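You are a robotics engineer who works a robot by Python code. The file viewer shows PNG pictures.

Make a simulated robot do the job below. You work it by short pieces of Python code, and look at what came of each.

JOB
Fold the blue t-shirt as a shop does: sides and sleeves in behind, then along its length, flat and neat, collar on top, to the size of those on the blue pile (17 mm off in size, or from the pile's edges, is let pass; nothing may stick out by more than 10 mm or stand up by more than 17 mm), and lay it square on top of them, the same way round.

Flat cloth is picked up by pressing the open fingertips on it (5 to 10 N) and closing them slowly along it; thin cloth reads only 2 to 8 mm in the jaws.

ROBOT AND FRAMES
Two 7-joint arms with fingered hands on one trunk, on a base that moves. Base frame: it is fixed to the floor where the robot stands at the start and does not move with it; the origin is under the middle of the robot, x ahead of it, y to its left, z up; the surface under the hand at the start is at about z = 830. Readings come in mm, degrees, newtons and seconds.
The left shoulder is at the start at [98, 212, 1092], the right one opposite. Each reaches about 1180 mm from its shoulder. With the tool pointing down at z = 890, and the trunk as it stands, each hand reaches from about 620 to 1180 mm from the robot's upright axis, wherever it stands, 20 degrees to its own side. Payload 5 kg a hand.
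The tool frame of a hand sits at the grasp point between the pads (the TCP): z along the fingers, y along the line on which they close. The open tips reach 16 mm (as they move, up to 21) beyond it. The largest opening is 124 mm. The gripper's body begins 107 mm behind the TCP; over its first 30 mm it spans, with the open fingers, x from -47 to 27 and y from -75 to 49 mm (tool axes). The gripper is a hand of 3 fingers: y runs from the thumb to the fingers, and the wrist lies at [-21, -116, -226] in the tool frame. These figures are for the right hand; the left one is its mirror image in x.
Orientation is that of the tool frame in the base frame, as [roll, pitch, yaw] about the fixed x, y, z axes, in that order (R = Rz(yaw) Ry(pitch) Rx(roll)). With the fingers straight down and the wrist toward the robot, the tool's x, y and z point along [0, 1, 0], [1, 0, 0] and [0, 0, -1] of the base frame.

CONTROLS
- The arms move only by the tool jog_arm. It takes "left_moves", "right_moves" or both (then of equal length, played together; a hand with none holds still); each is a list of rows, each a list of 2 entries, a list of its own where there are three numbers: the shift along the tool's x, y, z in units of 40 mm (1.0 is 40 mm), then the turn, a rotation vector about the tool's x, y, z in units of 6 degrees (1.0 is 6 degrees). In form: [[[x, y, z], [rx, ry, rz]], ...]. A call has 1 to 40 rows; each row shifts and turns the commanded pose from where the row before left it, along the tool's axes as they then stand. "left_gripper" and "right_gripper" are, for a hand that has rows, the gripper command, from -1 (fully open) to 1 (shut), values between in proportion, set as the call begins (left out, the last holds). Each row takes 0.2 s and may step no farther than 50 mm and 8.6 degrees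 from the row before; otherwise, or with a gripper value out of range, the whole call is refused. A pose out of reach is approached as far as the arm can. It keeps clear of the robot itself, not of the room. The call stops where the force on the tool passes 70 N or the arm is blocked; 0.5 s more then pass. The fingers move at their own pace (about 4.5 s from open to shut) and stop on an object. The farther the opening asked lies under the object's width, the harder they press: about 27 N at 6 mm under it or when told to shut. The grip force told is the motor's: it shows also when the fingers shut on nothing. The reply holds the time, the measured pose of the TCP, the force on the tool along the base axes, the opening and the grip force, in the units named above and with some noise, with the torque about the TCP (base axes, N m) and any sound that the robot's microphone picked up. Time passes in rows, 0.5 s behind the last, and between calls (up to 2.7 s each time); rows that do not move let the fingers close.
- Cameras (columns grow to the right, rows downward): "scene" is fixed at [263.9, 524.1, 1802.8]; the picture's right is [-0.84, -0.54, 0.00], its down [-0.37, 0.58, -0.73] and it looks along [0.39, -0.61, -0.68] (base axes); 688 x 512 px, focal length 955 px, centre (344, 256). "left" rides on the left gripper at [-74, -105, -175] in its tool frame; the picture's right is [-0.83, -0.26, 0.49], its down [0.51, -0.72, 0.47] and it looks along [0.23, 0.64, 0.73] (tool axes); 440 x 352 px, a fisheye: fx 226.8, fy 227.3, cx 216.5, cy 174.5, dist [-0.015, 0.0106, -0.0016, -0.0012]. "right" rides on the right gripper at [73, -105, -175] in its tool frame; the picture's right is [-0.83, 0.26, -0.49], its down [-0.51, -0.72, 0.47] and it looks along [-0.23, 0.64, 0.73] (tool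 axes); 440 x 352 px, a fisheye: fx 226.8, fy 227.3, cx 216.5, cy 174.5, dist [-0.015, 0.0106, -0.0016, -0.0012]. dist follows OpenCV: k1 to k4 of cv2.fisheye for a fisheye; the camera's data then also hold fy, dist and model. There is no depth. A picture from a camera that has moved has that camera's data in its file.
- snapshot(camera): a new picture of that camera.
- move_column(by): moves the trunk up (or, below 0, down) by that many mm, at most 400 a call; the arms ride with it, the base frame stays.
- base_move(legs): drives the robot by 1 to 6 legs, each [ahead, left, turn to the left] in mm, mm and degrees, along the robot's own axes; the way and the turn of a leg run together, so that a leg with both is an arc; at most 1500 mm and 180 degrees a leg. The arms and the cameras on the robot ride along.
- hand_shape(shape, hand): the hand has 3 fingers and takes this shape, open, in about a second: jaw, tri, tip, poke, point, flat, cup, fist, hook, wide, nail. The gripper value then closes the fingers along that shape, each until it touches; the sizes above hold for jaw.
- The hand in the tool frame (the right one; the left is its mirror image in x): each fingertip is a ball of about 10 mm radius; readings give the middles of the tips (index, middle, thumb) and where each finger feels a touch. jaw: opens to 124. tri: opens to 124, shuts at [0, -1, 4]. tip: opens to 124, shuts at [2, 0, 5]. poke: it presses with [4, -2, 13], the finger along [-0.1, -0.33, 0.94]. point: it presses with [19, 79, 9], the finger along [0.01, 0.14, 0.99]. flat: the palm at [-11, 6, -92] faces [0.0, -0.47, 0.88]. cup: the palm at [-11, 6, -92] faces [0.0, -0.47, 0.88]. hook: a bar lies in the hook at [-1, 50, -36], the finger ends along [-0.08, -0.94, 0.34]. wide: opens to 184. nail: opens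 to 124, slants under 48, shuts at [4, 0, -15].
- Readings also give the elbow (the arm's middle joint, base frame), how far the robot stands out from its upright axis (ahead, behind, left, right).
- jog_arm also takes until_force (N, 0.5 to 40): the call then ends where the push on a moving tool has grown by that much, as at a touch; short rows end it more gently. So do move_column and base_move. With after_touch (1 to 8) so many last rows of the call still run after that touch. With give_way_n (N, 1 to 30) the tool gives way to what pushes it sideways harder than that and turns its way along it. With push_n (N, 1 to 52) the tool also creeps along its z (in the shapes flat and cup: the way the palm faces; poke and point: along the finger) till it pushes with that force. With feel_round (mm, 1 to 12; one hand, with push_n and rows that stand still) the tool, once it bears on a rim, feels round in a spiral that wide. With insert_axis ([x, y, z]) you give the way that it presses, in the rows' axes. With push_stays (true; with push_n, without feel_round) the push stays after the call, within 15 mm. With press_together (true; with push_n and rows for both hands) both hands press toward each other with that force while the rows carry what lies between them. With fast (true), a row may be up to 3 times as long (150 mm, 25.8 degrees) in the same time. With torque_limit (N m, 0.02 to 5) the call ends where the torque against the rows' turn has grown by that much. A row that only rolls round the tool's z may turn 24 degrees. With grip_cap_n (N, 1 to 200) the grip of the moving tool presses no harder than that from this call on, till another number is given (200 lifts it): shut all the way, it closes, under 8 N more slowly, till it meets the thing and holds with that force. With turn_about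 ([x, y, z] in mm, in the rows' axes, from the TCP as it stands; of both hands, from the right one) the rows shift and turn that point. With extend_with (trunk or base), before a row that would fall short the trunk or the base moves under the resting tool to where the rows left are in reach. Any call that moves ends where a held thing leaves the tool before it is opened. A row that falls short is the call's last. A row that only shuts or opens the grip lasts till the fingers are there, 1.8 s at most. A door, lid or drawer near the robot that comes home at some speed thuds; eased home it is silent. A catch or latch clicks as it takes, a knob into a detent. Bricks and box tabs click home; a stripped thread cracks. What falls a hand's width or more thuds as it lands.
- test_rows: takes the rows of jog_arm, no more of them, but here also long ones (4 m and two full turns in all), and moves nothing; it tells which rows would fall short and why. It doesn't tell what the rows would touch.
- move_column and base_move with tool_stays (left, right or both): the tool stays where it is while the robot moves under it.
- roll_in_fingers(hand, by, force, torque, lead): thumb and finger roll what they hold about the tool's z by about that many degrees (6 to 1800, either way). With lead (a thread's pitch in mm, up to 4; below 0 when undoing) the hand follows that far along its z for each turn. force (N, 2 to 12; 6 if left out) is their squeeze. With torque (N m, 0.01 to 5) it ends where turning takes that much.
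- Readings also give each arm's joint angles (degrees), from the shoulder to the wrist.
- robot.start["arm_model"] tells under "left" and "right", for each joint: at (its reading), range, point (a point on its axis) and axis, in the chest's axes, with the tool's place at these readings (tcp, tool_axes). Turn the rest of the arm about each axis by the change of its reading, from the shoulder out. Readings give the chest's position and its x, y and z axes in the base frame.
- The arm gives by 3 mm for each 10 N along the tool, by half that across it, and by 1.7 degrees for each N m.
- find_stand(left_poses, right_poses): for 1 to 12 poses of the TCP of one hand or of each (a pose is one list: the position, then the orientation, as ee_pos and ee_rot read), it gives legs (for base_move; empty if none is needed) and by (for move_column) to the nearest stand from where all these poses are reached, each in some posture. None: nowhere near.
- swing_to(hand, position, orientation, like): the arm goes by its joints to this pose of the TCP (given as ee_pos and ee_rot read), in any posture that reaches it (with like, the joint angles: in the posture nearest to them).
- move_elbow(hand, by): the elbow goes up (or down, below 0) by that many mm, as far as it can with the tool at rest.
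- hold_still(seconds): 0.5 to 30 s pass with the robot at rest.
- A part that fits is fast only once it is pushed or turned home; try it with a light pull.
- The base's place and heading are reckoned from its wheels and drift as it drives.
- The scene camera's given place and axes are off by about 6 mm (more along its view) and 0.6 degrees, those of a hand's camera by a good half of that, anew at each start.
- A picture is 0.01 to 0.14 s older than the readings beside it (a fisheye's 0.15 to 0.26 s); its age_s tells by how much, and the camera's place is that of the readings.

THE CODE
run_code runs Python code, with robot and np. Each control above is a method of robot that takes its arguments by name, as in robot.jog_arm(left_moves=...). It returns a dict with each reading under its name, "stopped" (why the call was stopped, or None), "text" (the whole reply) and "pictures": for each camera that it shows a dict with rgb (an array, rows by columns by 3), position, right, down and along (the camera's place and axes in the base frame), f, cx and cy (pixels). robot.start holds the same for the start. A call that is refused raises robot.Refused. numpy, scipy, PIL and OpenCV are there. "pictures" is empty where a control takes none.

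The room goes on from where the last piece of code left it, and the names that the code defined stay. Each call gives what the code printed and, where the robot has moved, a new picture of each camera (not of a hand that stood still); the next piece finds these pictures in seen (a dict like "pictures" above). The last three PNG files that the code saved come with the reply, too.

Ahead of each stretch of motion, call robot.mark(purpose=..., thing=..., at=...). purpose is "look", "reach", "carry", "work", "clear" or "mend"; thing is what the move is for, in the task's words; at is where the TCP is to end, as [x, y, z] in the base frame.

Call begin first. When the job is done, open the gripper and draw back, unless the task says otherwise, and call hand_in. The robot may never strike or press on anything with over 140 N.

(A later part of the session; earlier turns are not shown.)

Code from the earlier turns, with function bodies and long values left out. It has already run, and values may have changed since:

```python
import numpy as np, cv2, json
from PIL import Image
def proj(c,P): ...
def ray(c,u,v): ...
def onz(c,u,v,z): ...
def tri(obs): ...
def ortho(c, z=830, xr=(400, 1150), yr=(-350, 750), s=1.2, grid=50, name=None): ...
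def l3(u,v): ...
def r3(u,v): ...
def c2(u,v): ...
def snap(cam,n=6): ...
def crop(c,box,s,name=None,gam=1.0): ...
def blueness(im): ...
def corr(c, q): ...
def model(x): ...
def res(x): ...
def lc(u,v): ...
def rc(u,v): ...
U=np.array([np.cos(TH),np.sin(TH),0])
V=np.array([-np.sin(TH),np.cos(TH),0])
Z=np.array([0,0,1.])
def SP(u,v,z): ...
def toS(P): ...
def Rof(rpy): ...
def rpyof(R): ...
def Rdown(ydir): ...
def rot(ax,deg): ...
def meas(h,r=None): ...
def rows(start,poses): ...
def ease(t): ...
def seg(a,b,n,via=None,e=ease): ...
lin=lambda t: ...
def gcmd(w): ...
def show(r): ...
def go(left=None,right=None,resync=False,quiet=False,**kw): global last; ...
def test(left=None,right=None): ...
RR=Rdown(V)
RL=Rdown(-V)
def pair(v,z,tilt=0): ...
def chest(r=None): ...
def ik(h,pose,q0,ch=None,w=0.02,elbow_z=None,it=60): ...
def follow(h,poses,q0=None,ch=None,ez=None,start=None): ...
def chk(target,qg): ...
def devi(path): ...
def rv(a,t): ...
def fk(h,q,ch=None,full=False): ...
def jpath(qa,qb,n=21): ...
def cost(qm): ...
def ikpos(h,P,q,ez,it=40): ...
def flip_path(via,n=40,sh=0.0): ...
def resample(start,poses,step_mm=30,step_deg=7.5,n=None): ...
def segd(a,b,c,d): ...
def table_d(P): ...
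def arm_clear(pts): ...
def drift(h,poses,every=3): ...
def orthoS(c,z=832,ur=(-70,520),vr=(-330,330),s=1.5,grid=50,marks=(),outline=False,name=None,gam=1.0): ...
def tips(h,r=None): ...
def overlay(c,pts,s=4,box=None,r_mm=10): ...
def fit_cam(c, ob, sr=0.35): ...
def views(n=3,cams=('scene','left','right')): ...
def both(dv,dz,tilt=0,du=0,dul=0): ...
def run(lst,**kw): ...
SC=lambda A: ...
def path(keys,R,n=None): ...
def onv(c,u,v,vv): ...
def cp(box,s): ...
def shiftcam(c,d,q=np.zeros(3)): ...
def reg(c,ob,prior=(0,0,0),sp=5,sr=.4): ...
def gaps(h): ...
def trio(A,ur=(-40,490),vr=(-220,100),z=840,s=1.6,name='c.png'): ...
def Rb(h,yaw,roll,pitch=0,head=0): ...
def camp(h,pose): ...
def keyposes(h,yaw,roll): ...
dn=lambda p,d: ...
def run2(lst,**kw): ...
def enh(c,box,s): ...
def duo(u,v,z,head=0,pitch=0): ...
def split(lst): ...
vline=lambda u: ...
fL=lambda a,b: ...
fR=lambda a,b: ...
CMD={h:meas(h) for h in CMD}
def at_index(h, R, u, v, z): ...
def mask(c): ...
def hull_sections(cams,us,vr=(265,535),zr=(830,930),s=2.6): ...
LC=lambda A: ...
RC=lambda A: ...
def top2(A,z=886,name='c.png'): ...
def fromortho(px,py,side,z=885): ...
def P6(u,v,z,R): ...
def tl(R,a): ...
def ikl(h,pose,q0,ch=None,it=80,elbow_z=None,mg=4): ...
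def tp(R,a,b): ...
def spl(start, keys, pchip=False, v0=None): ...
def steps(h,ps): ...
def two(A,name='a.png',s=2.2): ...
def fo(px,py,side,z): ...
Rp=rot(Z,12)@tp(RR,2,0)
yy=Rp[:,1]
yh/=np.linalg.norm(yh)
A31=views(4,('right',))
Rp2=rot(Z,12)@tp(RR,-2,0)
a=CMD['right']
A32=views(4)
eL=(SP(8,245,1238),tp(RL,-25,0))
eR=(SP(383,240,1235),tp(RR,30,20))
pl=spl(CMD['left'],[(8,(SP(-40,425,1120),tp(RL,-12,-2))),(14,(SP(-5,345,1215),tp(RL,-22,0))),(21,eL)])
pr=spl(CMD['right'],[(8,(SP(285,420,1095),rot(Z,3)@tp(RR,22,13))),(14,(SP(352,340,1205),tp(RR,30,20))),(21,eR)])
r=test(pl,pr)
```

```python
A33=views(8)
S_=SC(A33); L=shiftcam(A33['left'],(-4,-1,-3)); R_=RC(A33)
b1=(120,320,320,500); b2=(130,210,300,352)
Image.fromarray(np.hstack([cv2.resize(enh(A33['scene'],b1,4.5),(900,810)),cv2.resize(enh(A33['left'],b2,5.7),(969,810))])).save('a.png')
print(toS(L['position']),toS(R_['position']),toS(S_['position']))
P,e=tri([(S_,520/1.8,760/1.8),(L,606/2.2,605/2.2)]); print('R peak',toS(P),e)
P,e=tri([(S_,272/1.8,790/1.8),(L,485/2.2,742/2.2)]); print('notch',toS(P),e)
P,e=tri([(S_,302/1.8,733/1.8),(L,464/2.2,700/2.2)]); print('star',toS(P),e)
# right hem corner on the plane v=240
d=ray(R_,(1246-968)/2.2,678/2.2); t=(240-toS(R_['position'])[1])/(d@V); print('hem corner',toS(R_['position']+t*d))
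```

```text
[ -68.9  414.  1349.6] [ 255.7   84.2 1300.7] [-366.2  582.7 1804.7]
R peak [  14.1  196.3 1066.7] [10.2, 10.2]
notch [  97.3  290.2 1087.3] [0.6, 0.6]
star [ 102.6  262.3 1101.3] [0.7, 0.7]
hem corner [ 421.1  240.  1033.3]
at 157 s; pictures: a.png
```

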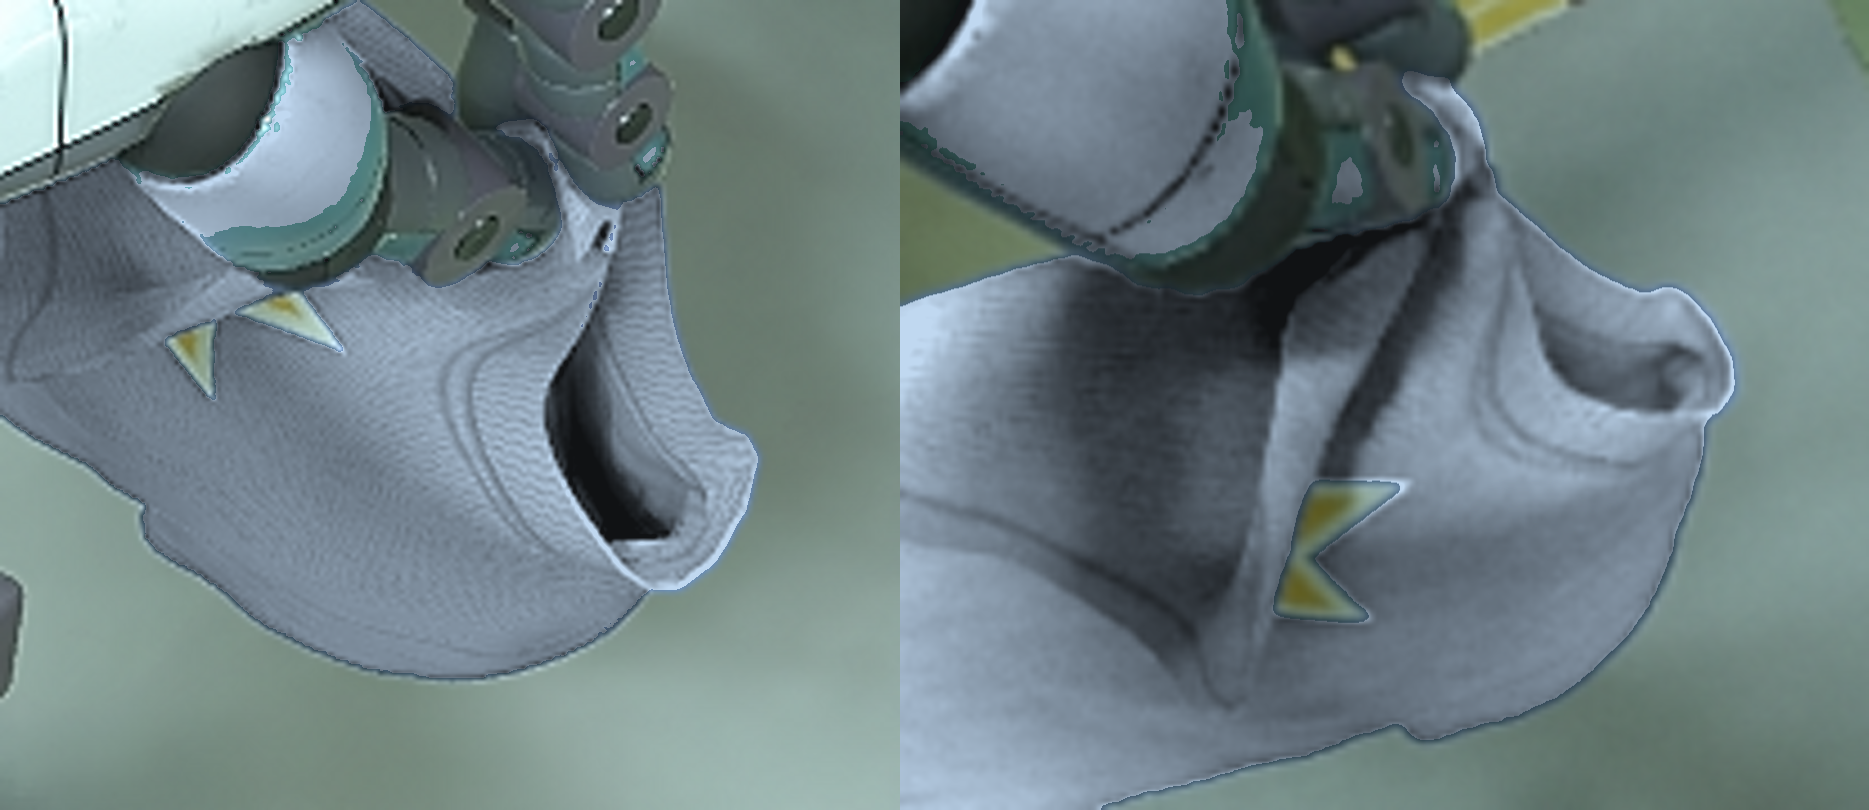

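```python
fL=(SP(22,-130,866),tp(RL,0,0)); fR=(SP(384,-193,860),tp(RR,5,5))
pl=spl(CMD['left'],[(6,(SP(14,232,1172),tp(RL,-22,0))),(12,(SP(18,135,1090),tp(RL,-16,0))),(20,(SP(21,-10,975),tp(RL,-8,0))),(30,fL)])
pr=spl(CMD['right'],[(6,(SP(379,222,1195),tp(RR,28,19))),(12,(SP(381,105,1115),tp(RR,23,16))),(20,(SP(382,-62,985),tp(RR,14,11))),(30,fR)])
print(steps('left',pl),steps('right',pr),[round(np.linalg.norm(a[0]-b[0])) for a,b in zip(pl,pr)])
drift('right',pr,5); drift('left',pl,5)
r=test(pl,pr)
if r['text'].startswith('every row'):
    robot.mark(purpose='mend',thing='blue t-shirt: lay it out star-up on the free table',at=fR[0].tolist())
    go(pl,pr); print(gaps('left'),gaps('right'))
    A34=views(5); two(A34); trio(A34,ur=(-60,500),vr=(-280,280),z=835,s=1.15)
```

```text
(23.7, 1.1) (27.2, 1.5) [375, 373, 371, 369, 367, 366, 365, 365, 364, 365, 365, 365, 365, 365, 365, 365, 365, 365, 365, 365, 365, 365, 366, 366, 366, 367, 367, 367, 367, 367]
right 0 [136.  16. -71.  54. -60.  53. 127.] err 0 elbow [ 557. -314. 1190.] clear 360
right 5 [134.  19. -72.  58. -60.  53. 127.] err 0 elbow [ 555. -336. 1172.] clear 342
right 10 [130.  27. -72.  62. -59.  58. 124.] err 0 elbow [ 537. -401. 1139.] clear 309
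right 15 [127.  35. -72.  64. -58.  64. 117.] err 0 elbow [ 511. -456. 1109.] clear 284
right 20 [123.  39. -74.  61. -58.  71. 111.] err 0 elbow [ 489. -490. 1083.] clear 268
right 25 [120.  41. -77.  55. -59.  76. 104.] err 0 elbow [ 481. -499. 1063.] clear 252
right 29 [119.  41. -78.  51. -59.  78. 101.] err 0 elbow [ 482. -497. 1056.] clear 243
left 0 [119.  51. -40. 102. 134. -83. -31.] err 0 elbow [ 417.  569. 1081.] clear 301
left 5 [114.  52. -42. 106. 131. -81. -33.] err 0 elbow [ 410.  574. 1057.] clear 287
left 10 [113.  47. -49. 112. 121. -76. -28.] err 0 elbow [ 439.  545. 1043.] clear 255
left 15 [114.  39. -57. 114. 110. -71. -21.] err 0 elbow [ 483.  490. 1031.] clear 221
left 20 [114.  30. -66. 113.  98. -68. -15.] err 0 elbow [ 523.  421. 1016.] clear 191
left 25 [113.  20. -73. 109.  89. -67. -10.] err 0 elbow [ 549.  346. 1001.] clear 172
left 29 [113.  17. -76. 107.  86. -67.  -9.] err 0 elbow [555. 319. 996.] clear 166
every row is in reach
left fingertips at the last pose, as now bent (base frame): [[569.0, -224.0, 863.0], [592.0, -225.0, 863.0], [581.0, -209.0, 864.0]]
right fingertips at the last pose, as now bent (base frame): [[930.0, -300.0, 853.0], [954.0, -304.0, 855.0], [936.0, -323.0, 854.0]]
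t 163.6 stopped None
left uvz [  22.  -130.4  869.5] dcmd [-0.1 -0.4  3.5] rpy [179.8  -0.1  -5.6] F [5.4, -0.9, 0.2] w 0.0 gf 26.6
   tips [[-9.4, 2.6, 4.4], [13.7, 1.0, 5.4], [2.2, -12.7, 3.7]] q [113.3, 17.1, -76.0, 106.8, 86.6, -66.3, -9.0]
right uvz [ 385.6 -193.2  856.4] dcmd [ 1.5 -0.3 -3.6] rpy [174.5   5.1 174. ] F [-6.0, 1.8, -0.3] w 12.6 gf 26.9
   tips [[9.1, 19.5, 4.3], [-14.6, 15.5, 3.2], [1.0, -2.7, 1.5]] q [119.0, 40.5, -77.7, 50.7, -58.5, 78.0, 100.1]
[19.2 18. ] [23.8 24. ]
at 164 s; pictures: scene, right, left, a.png, c.png
```

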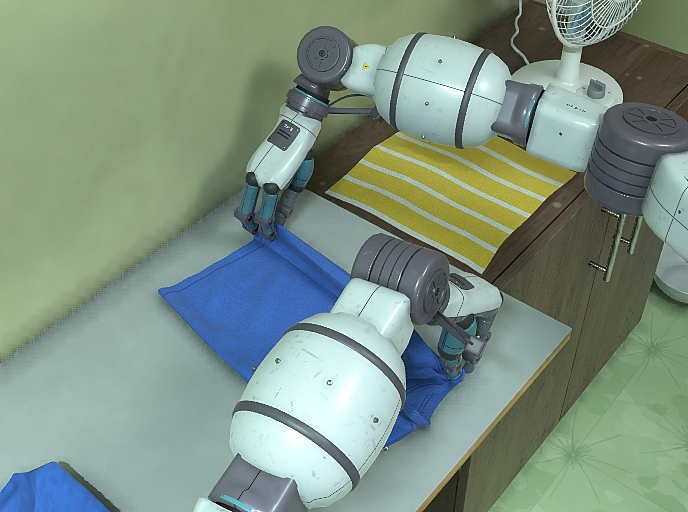

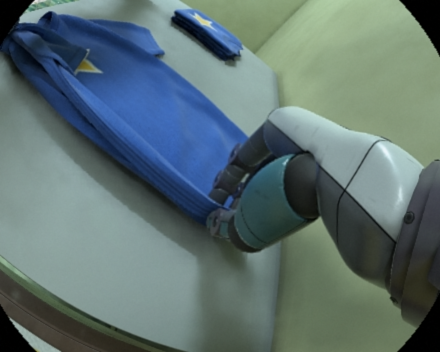

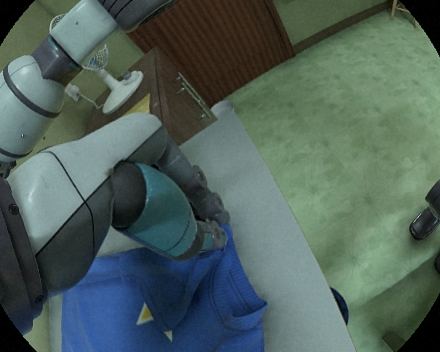

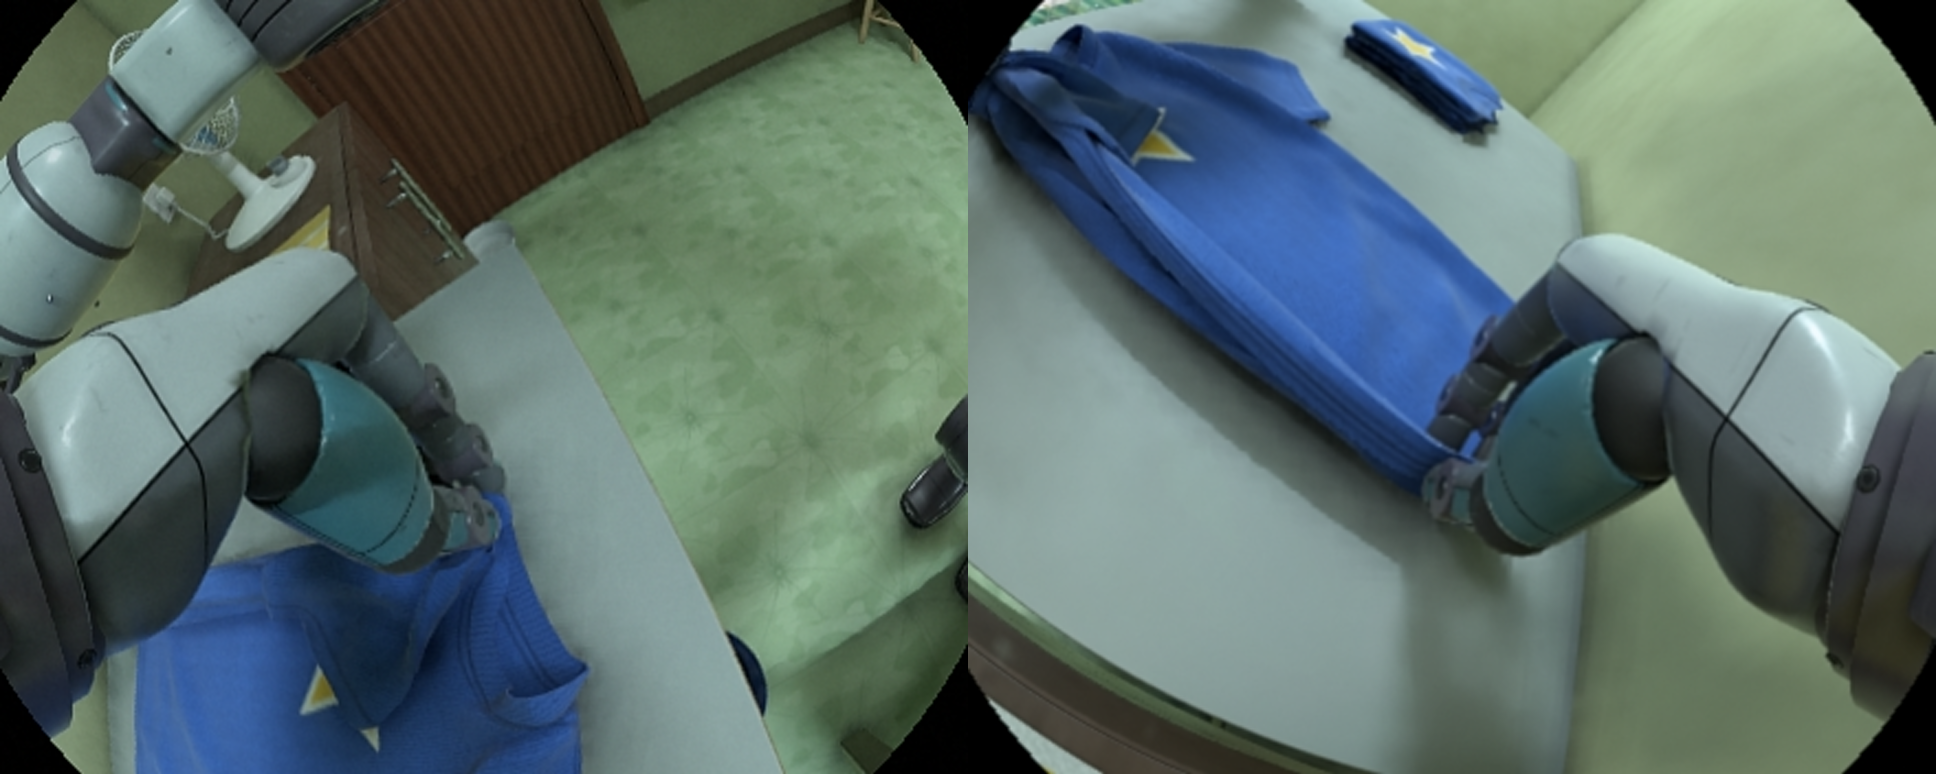

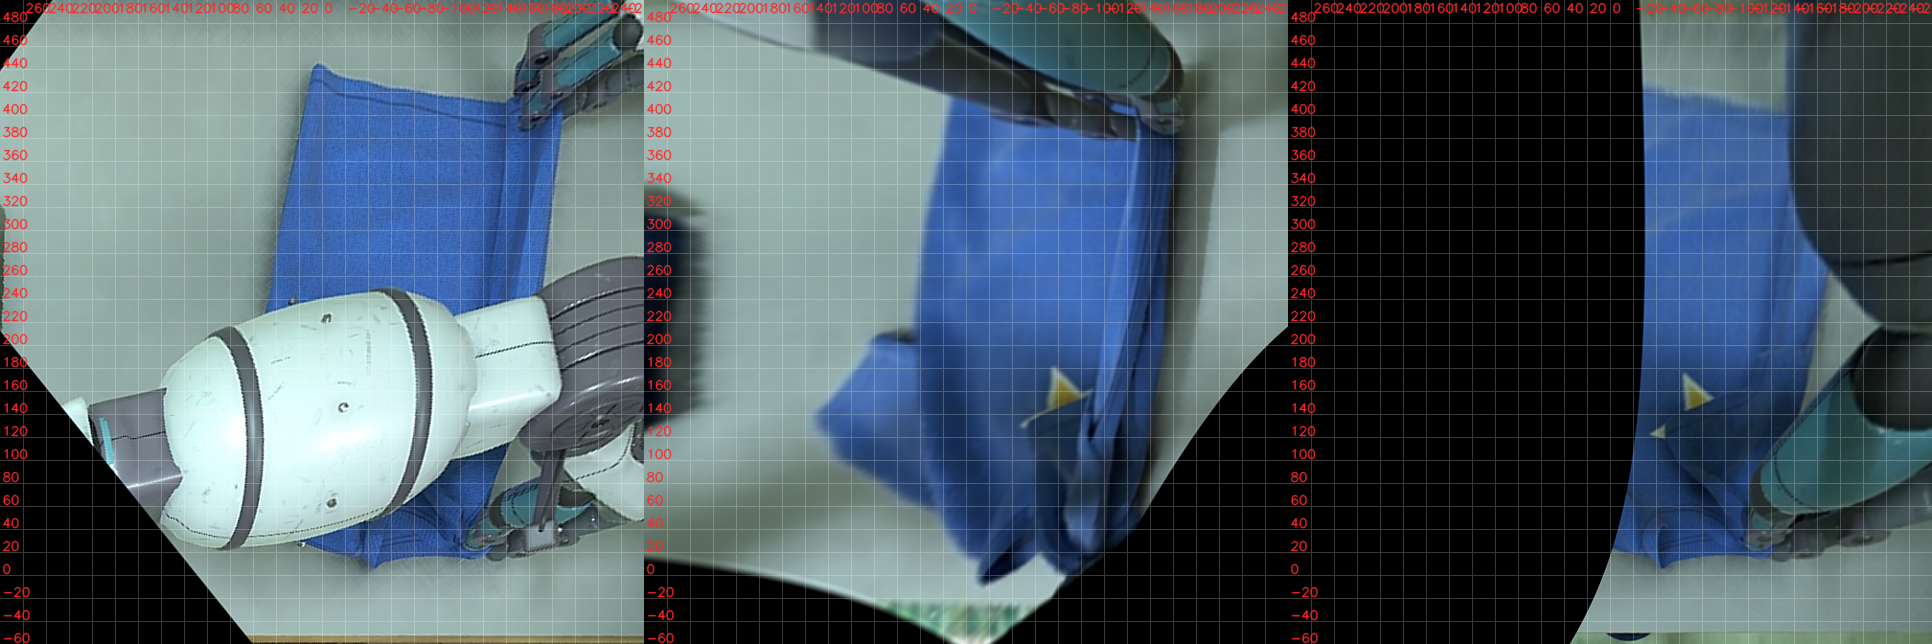

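```python
robot.mark(purpose='clear',thing='blue t-shirt',at=SP(376,-200,900).tolist())
Ry=rot(Z,-8)
pl=spl(CMD['left'],[(4,(SP(25,-134,868),RL)),(11,(SP(27,-140,905),RL))],pchip=True)
pr=spl(CMD['right'],[(4,(SP(376,-196,862),tp(RR,5,5))),(11,(SP(378,-204,900),tp(RR,3,3)))],pchip=True)
go(pl,pr,left_gripper=gcmd(58),right_gripper=gcmd(58),quiet=True)
hL=(SP(72,0,915),Ry@RL); hR=(SP(388,-55,910),Ry@RR)
pl=seg(CMD['left'],hL,11,via=SP(35,-120,975)); pr=seg(CMD['right'],hR,11,via=SP(380,-185,965))
robot.mark(purpose='reach',thing='blue t-shirt, fold line of the open side',at=hR[0].tolist())
go(pl,pr)
A35=views(6); two(A35)
def trio2(A,ur=(-60,500),vr=(-280,280),z=835,s=1.15,grid=40,name='c.png',marks=()):
    Image.fromarray(np.hstack([orthoS(c,z=z,ur=ur,vr=vr,s=s,grid=grid,marks=marks,gam=.8) for c in (SC(A),shiftcam(A['right'],(0,6,3)),shiftcam(A['left'],(-5,-1,-4)))])).save(name)
trio2(A35,ur=(-30,470),vr=(-230,190),s=1.5)
```

```text
t 169.8 stopped None
left uvz [ 69.2   2.  916. ] dcmd [-2.6  2.2  1. ] rpy [179.7   0.  -13.6] F [0.4, 0.4, -0.5] w 57.3 gf 0.0
   tips [[-8.1, 38.7, 5.5], [15.5, 39.5, 3.7], [0.6, -39.8, 3.6]] q [113.4, 27.7, -68.4, 103.7, 101.4, -75.3, -30.3]
right uvz [390.4 -53.7 905.5] dcmd [ 2.5  1.1 -4.5] rpy [180.   -0.3 166.6] F [-0.3, 0.2, -0.5] w 57.9 gf 0.1
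   tips [[7.9, 38.4, 5.3], [-15.1, 39.3, 5.3], [0.1, -39.5, 3.1]] q [124.9, 31.0, -81.7, 52.5, -64.4, 75.0, 122.1]
at 170 s; pictures: scene, right, left, a.png, c.png
```

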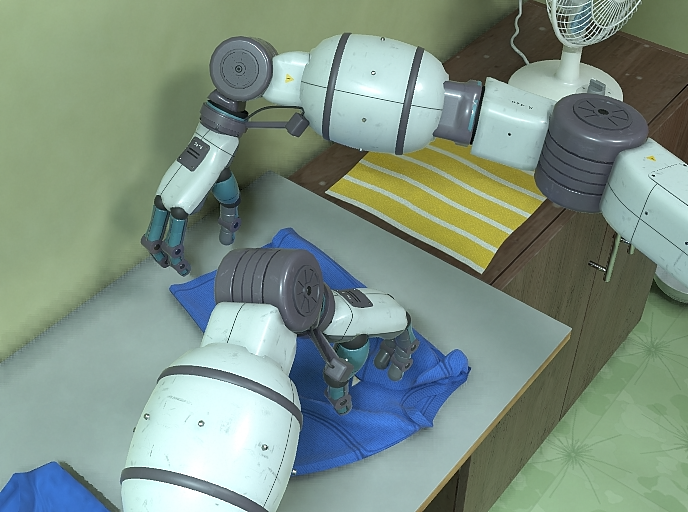

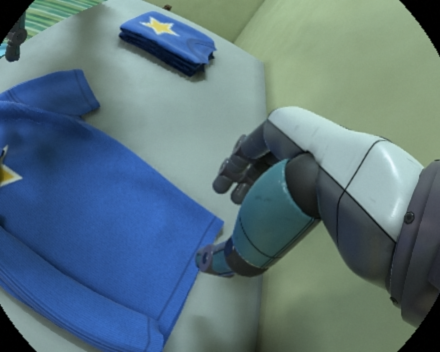

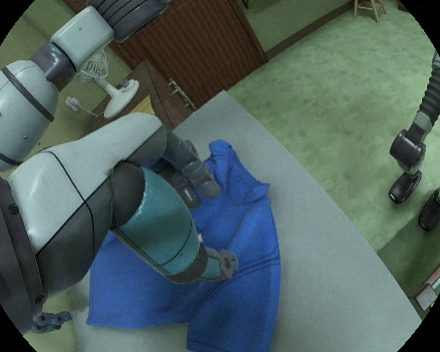

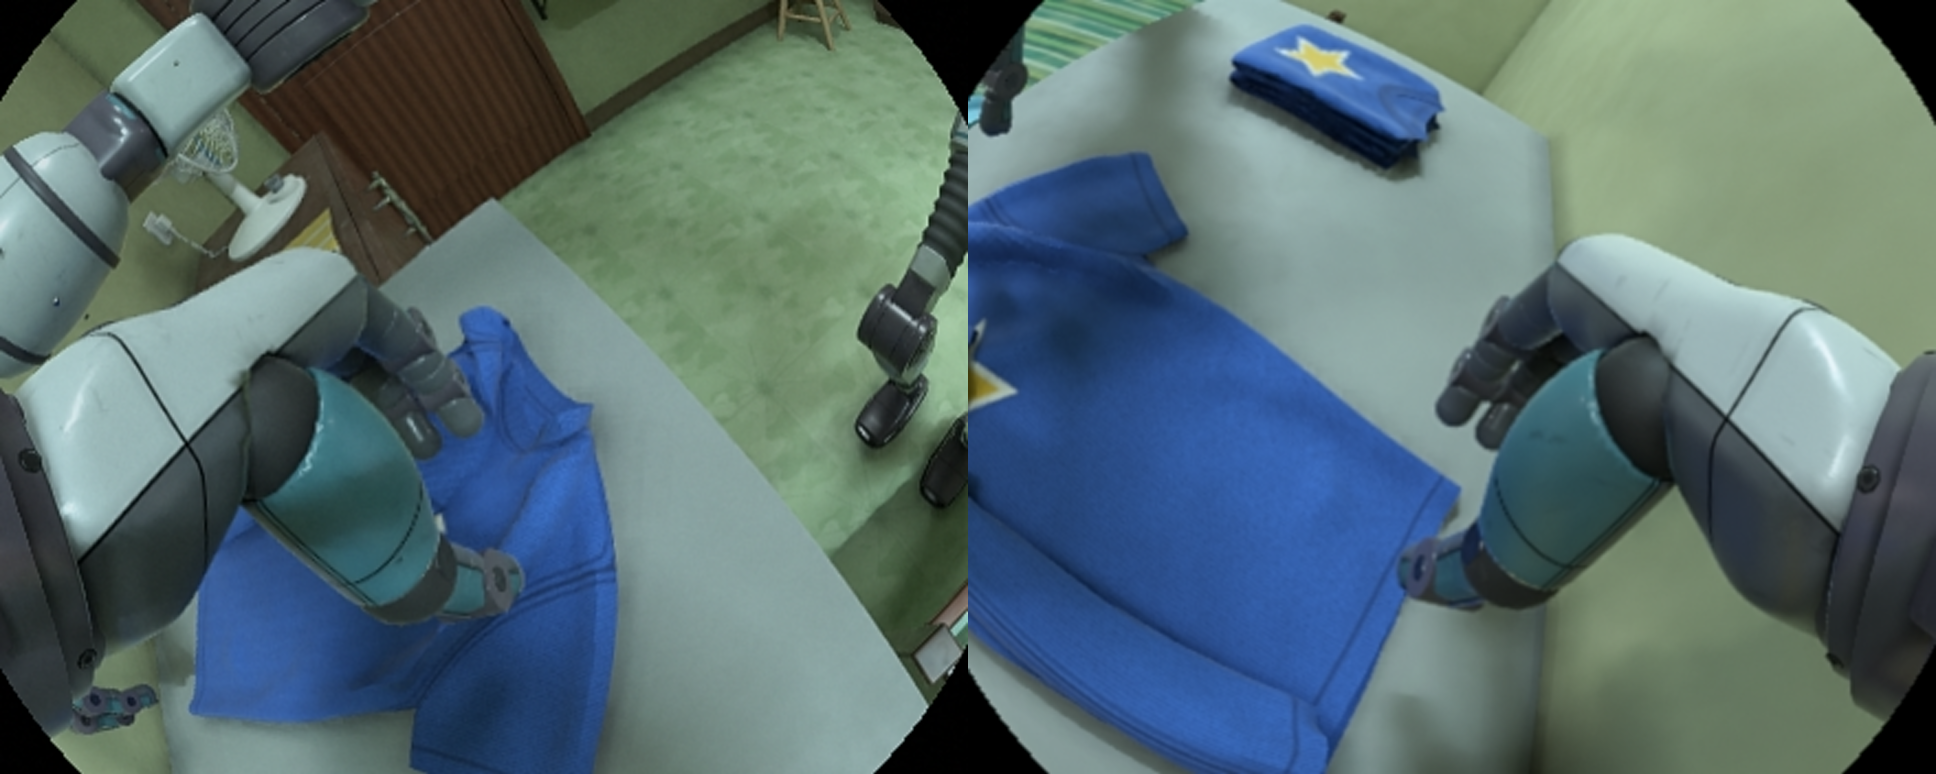

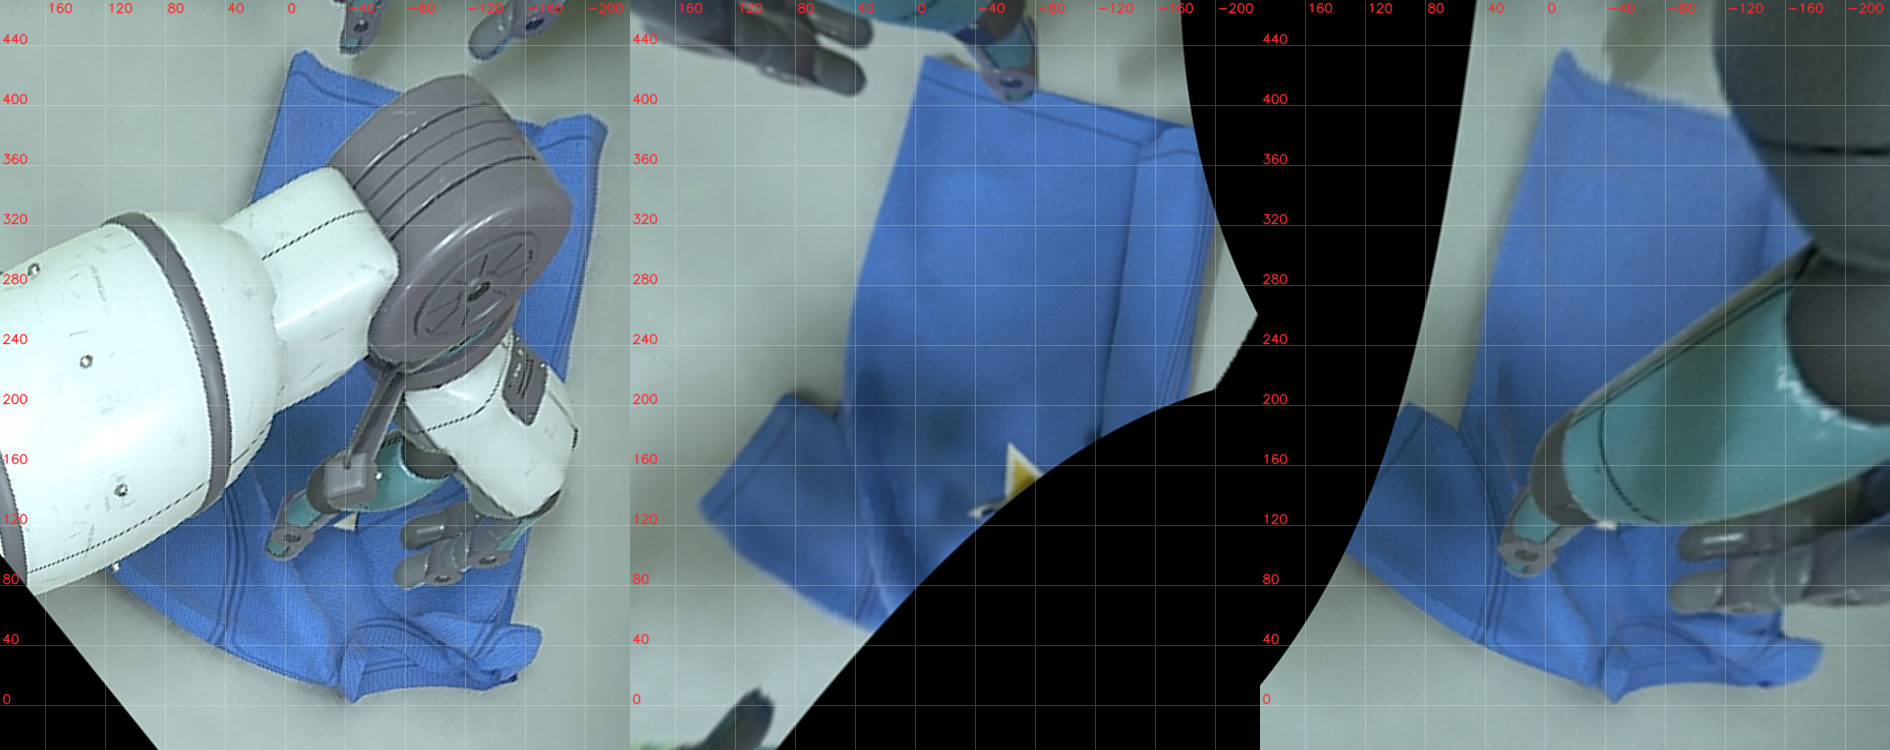

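```python
A35=views(12)
Lc=shiftcam(A35['left'],(-5,-1,-4)); Rc=shiftcam(A35['right'],(0,6,3)); Sc=SC(A35)
def stretch(im):
    a=im.astype(float); m=blueness(a)>.25; g=a.mean(2); lo,hi=np.percentile(g[m],[1,99.5]); gg=np.clip((g-lo)/(hi-lo),0,1)*220+20
    a[m]=np.stack([gg*.8,gg*.9,gg],-1)[m]; return a.astype(np.uint8)
def og(c,ur,vr,s,z=834,grid=20,marks=()):
    a=stretch(orthoS(c,z=z,ur=ur,vr=vr,s=s,grid=0)); px=lambda u,v:(int(round((vr[1]-v)*s)),int(round((ur[1]-u)*s)))
    us=np.arange(np.ceil(ur[0]/grid)*grid,ur[1],grid); vs=np.arange(np.ceil(vr[0]/grid)*grid,vr[1],grid)
    for u in us:
        cv2.putText(a,str(int(u)),(2,px(u,0)[1]+4),0,.42,(255,40,40),1,cv2.LINE_AA)
        for v in vs: cv2.drawMarker(a,px(u,v),(255,255,0),cv2.MARKER_CROSS,5,1)
    for v in vs: cv2.putText(a,str(int(v)),(px(0,v)[0]-12,12),0,.42,(255,40,40),1,cv2.LINE_AA)
    for m in marks: cv2.circle(a,px(m[0],m[1]),int(10*s),(255,0,0),1,cv2.LINE_AA)
    return a
Image.fromarray(np.hstack([og(Sc,(-20,240),(-120,160),3.3),og(Lc,(-20,240),(-120,160),3.3)])).save('a.png')
Image.fromarray(np.hstack([og(Rc,(40,450),(-200,160),2.2),og(Lc,(40,450),(-200,160),2.2)])).save('b.png')
```

```text
at 170 s; pictures: a.png, b.png
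```

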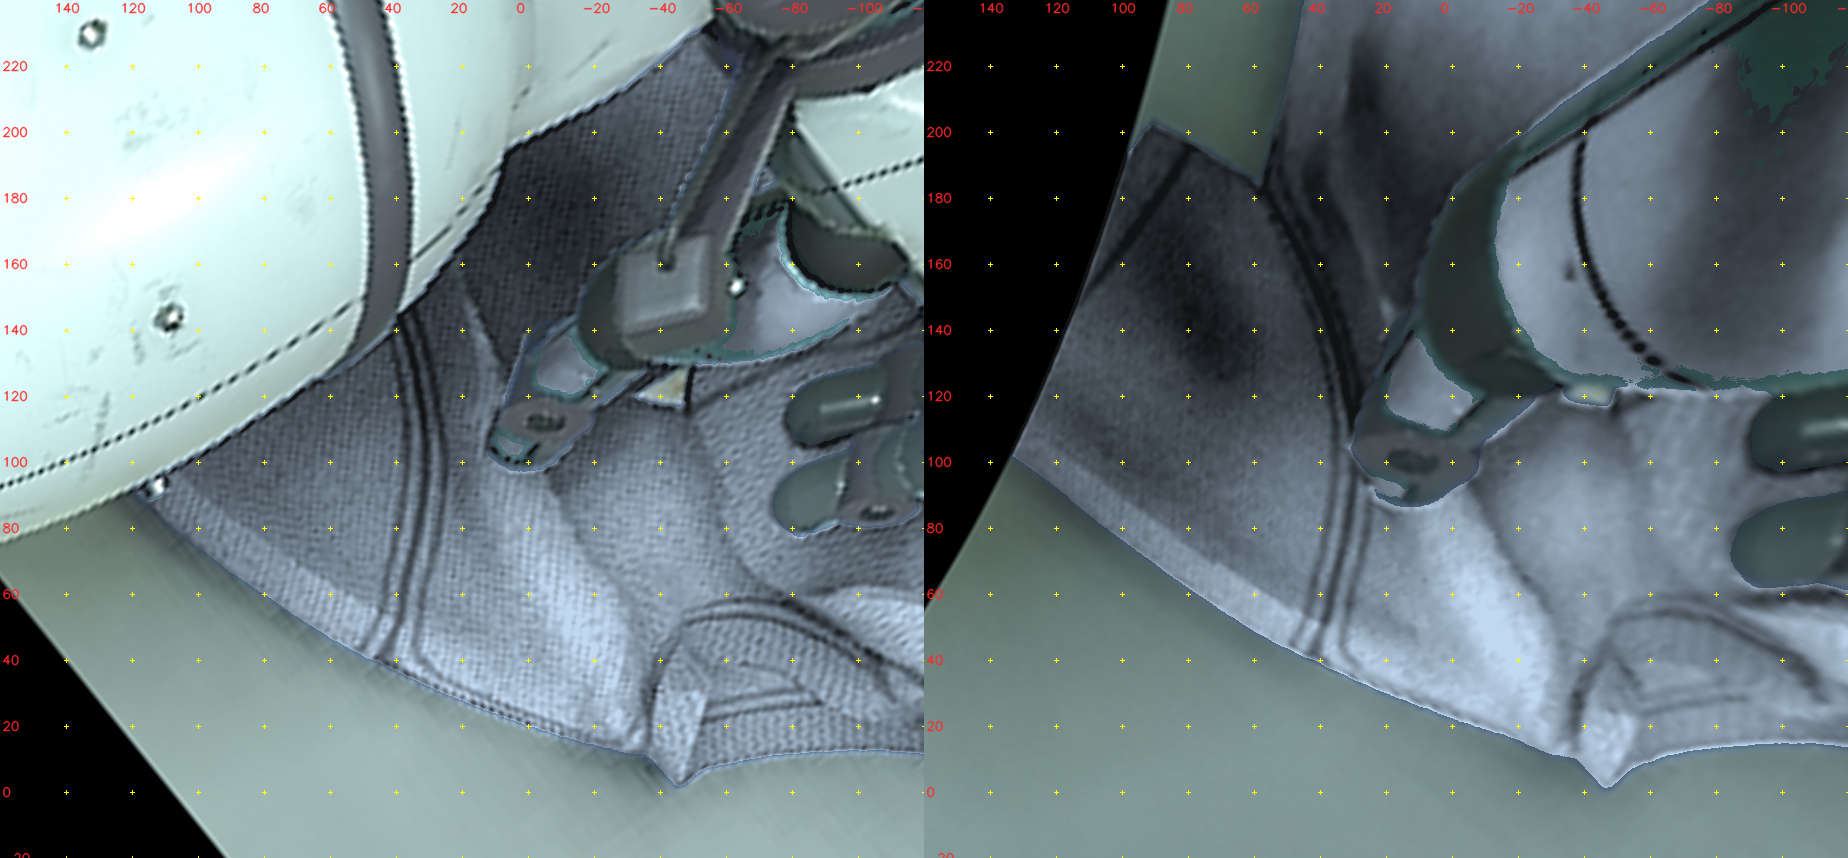

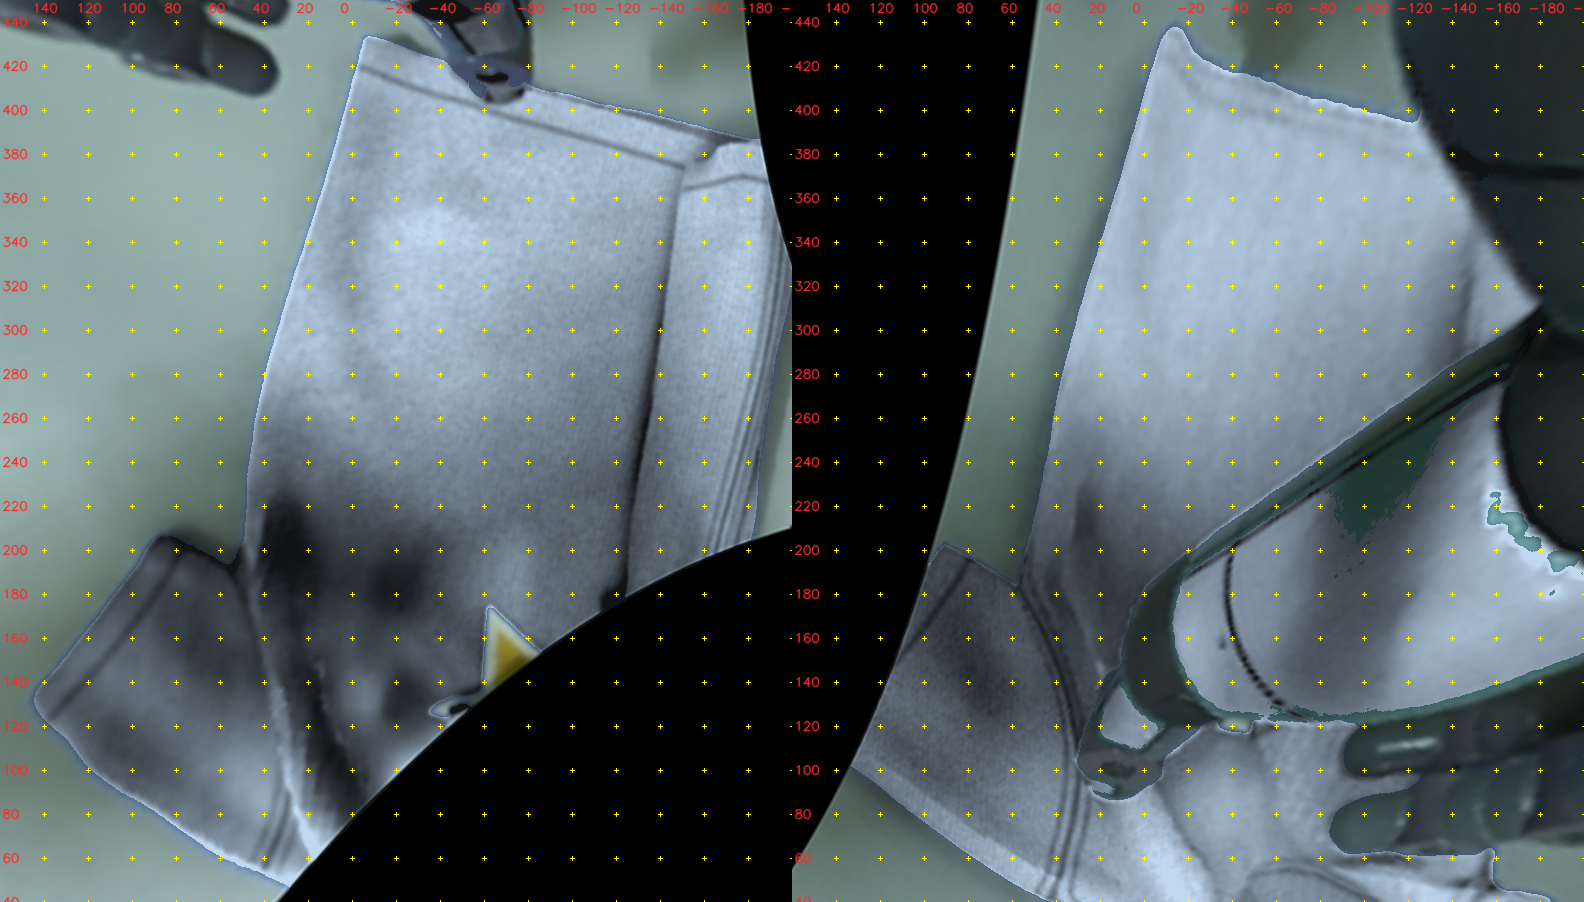

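```python
def sync():
    for h in ('left','right'): CMD[h]=meas(h)
sync()
OFF={'left':np.array([5,1,4.]),'right':np.array([0,-6,-3.])}
RpL=rot(Z,-5)@RL; RpR=rot(Z,-14)@RR
pL=SP(70+5,-7+1,849); pR=SP(375,-73-6,841)
robot.mark(purpose='reach',thing='blue t-shirt, fold line at shoulder and hem',at=pR.tolist())
go(seg(CMD['left'],(pL+Z*5,RpL),8),seg(CMD['right'],(pR+Z*5,RpR),8),left_gripper=gcmd(53),right_gripper=gcmd(56),quiet=True)
go([CMD['left']]*6,[CMD['right']]*6,push_n=8,resync=True)
A36=views(3,('left','right')); two(A36)
```

```text
t 173.4 stopped None
left uvz [ 74.5  -6.3 849. ] dcmd [-0.6 -0.3 -5. ] rpy [179.8  -0.2 -10.5] F [1.4, 1.0, 8.7] w 51.4 gf 0.0
   tips [[-9.4, 35.6, 4.9], [15.5, 35.7, 5.1], [0.3, -37.4, 4.1]] q [109.1, 27.8, -71.4, 103.7, 95.6, -70.6, -29.5]
right uvz [374.2 -78.9 840.3] dcmd [-0.8  0.2 -5.7] rpy [179.9   0.4 160.5] F [0.4, -1.1, 7.1] w 57.1 gf 0.0
   tips [[8.3, 38.5, 4.8], [-15.8, 38.8, 5.2], [-0.4, -40.4, 3.2]] q [120.3, 37.1, -82.9, 61.6, -67.4, 66.2, 127.8]
at 173 s; pictures: scene, right, left, a.png
```

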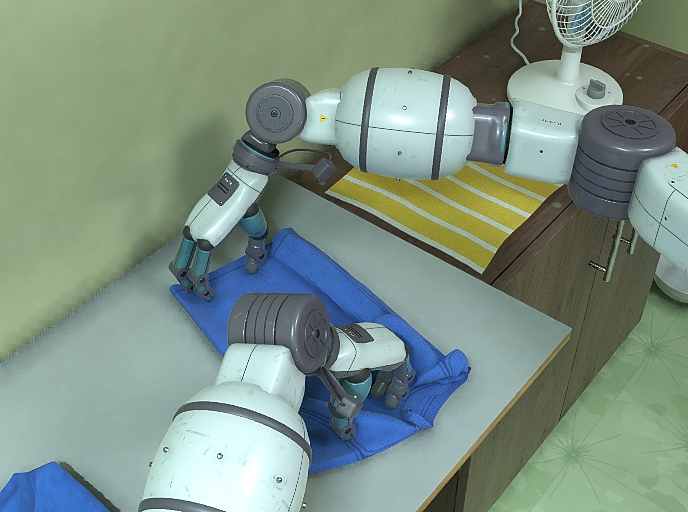

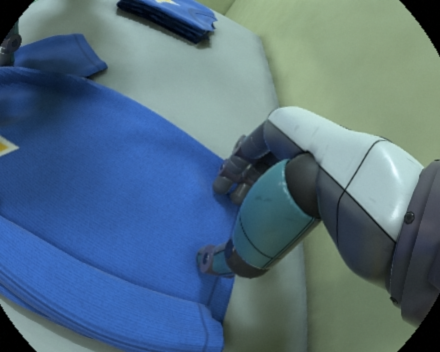

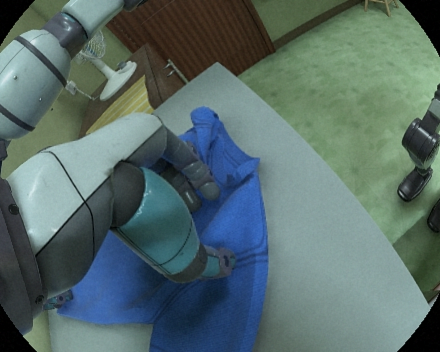

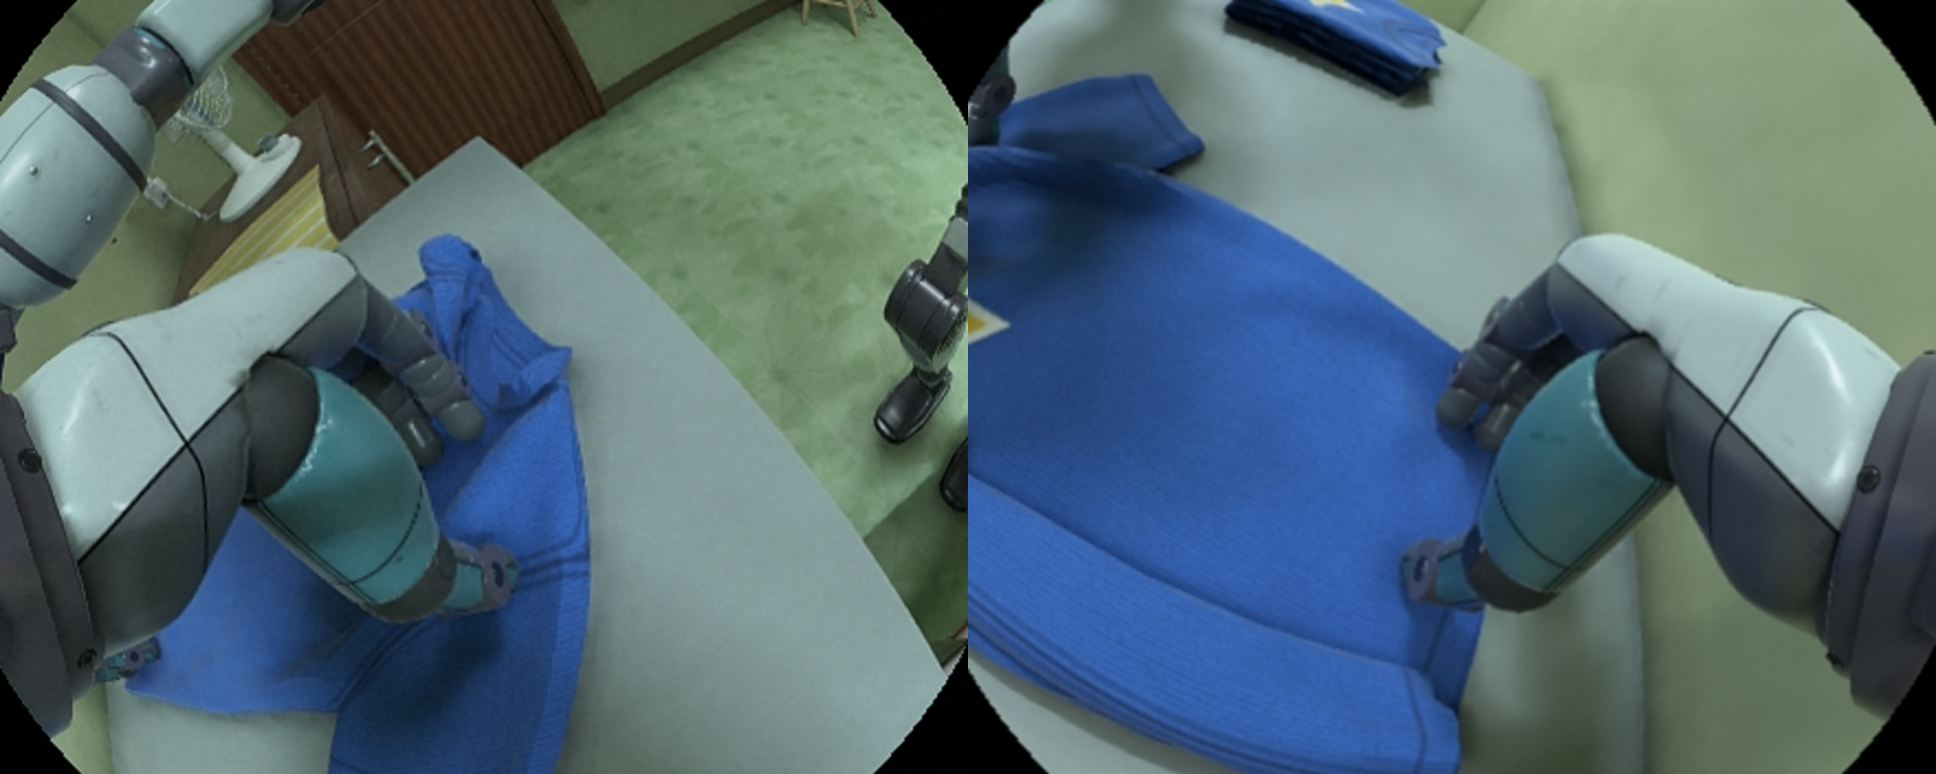

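```python
CMD['left']=(CMD['left'][0],RpL); CMD['right']=(CMD['right'][0],RpR)
dL=rot(Z,-5)@V; dR=rot(Z,-14)@V
robot.mark(purpose='work',thing='blue t-shirt: pinch the fold line',at=(CMD['right'][0]-dR*24).tolist())
pl=seg(CMD['left'],(CMD['left'][0]-dL*22,RpL),10,e=lin); pr=seg(CMD['right'],(CMD['right'][0]-dR*24,RpR),10,e=lin)
go(pl+[pl[-1]]*5,pr+[pr[-1]]*5,left_gripper=1.0,right_gripper=1.0,push_n=8,resync=True); print(gaps('left'),gaps('right'))
CMD['left']=(CMD['left'][0],RpL); CMD['right']=(CMD['right'][0],RpR)
uL=(SP(62,-22,935),rot(Z,-3)@RL); uR=(SP(379,-72,928),rot(Z,-8)@RR)
go(seg(CMD['left'],uL,8),seg(CMD['right'],uR,8)); print(gaps('left'),gaps('right'))
A37=views(3,('left','right')); two(A37)
```

```text
t 176.7 stopped None
left uvz [ 72.2 -27.3 848.8] dcmd [-0.2  1.  -0.2] rpy [-179.8    0.   -10.6] F [-0.5, 1.2, 7.3] w 0.0 gf 26.4
   tips [[-6.8, 3.7, 5.4], [14.7, 4.3, 4.5], [1.2, -13.9, 3.8]] q [109.4, 25.5, -71.9, 103.0, 94.4, -70.7, -27.7]
right uvz [ 368.  -101.8  840.8] dcmd [-0.3  0.4  0.5] rpy [179.9   0.3 160.6] F [0.2, 0.3, 7.3] w 0.0 gf 26.9
   tips [[9.4, 3.9, 4.1], [-15.4, 1.5, 4.3], [-0.4, -13.9, 3.8]] q [120.0, 39.2, -82.5, 62.8, -67.0, 66.9, 126.9]
[19.4 22.7] [20.3 21.5]
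t 178.8 stopped None
left uvz [ 62.6 -24.  931.3] dcmd [ 0.5 -2.  -3.7] rpy [-179.7   -0.1   -8.6] F [0.2, 0.0, -0.3] w 0.0 gf 26.9
   tips [[-6.8, 3.7, 5.4], [14.7, 4.3, 4.5], [1.2, -13.9, 3.8]] q [114.6, 25.7, -68.4, 105.2, 97.6, -74.3, -21.6]
right uvz [379.  -73.1 923.3] dcmd [-0.1 -1.1 -4.7] rpy [179.9   0.  166.2] F [-0.9, -0.2, -0.5] w 0.0 gf 27.0
   tips [[9.4, 3.9, 4.1], [-15.4, 1.5, 4.3], [-0.4, -13.9, 3.8]] q [125.3, 34.0, -80.7, 56.3, -65.0, 75.6, 123.8]
[19.4 22.7] [20.3 21.5]
at 180 s; pictures: scene, right, left, a.png
```

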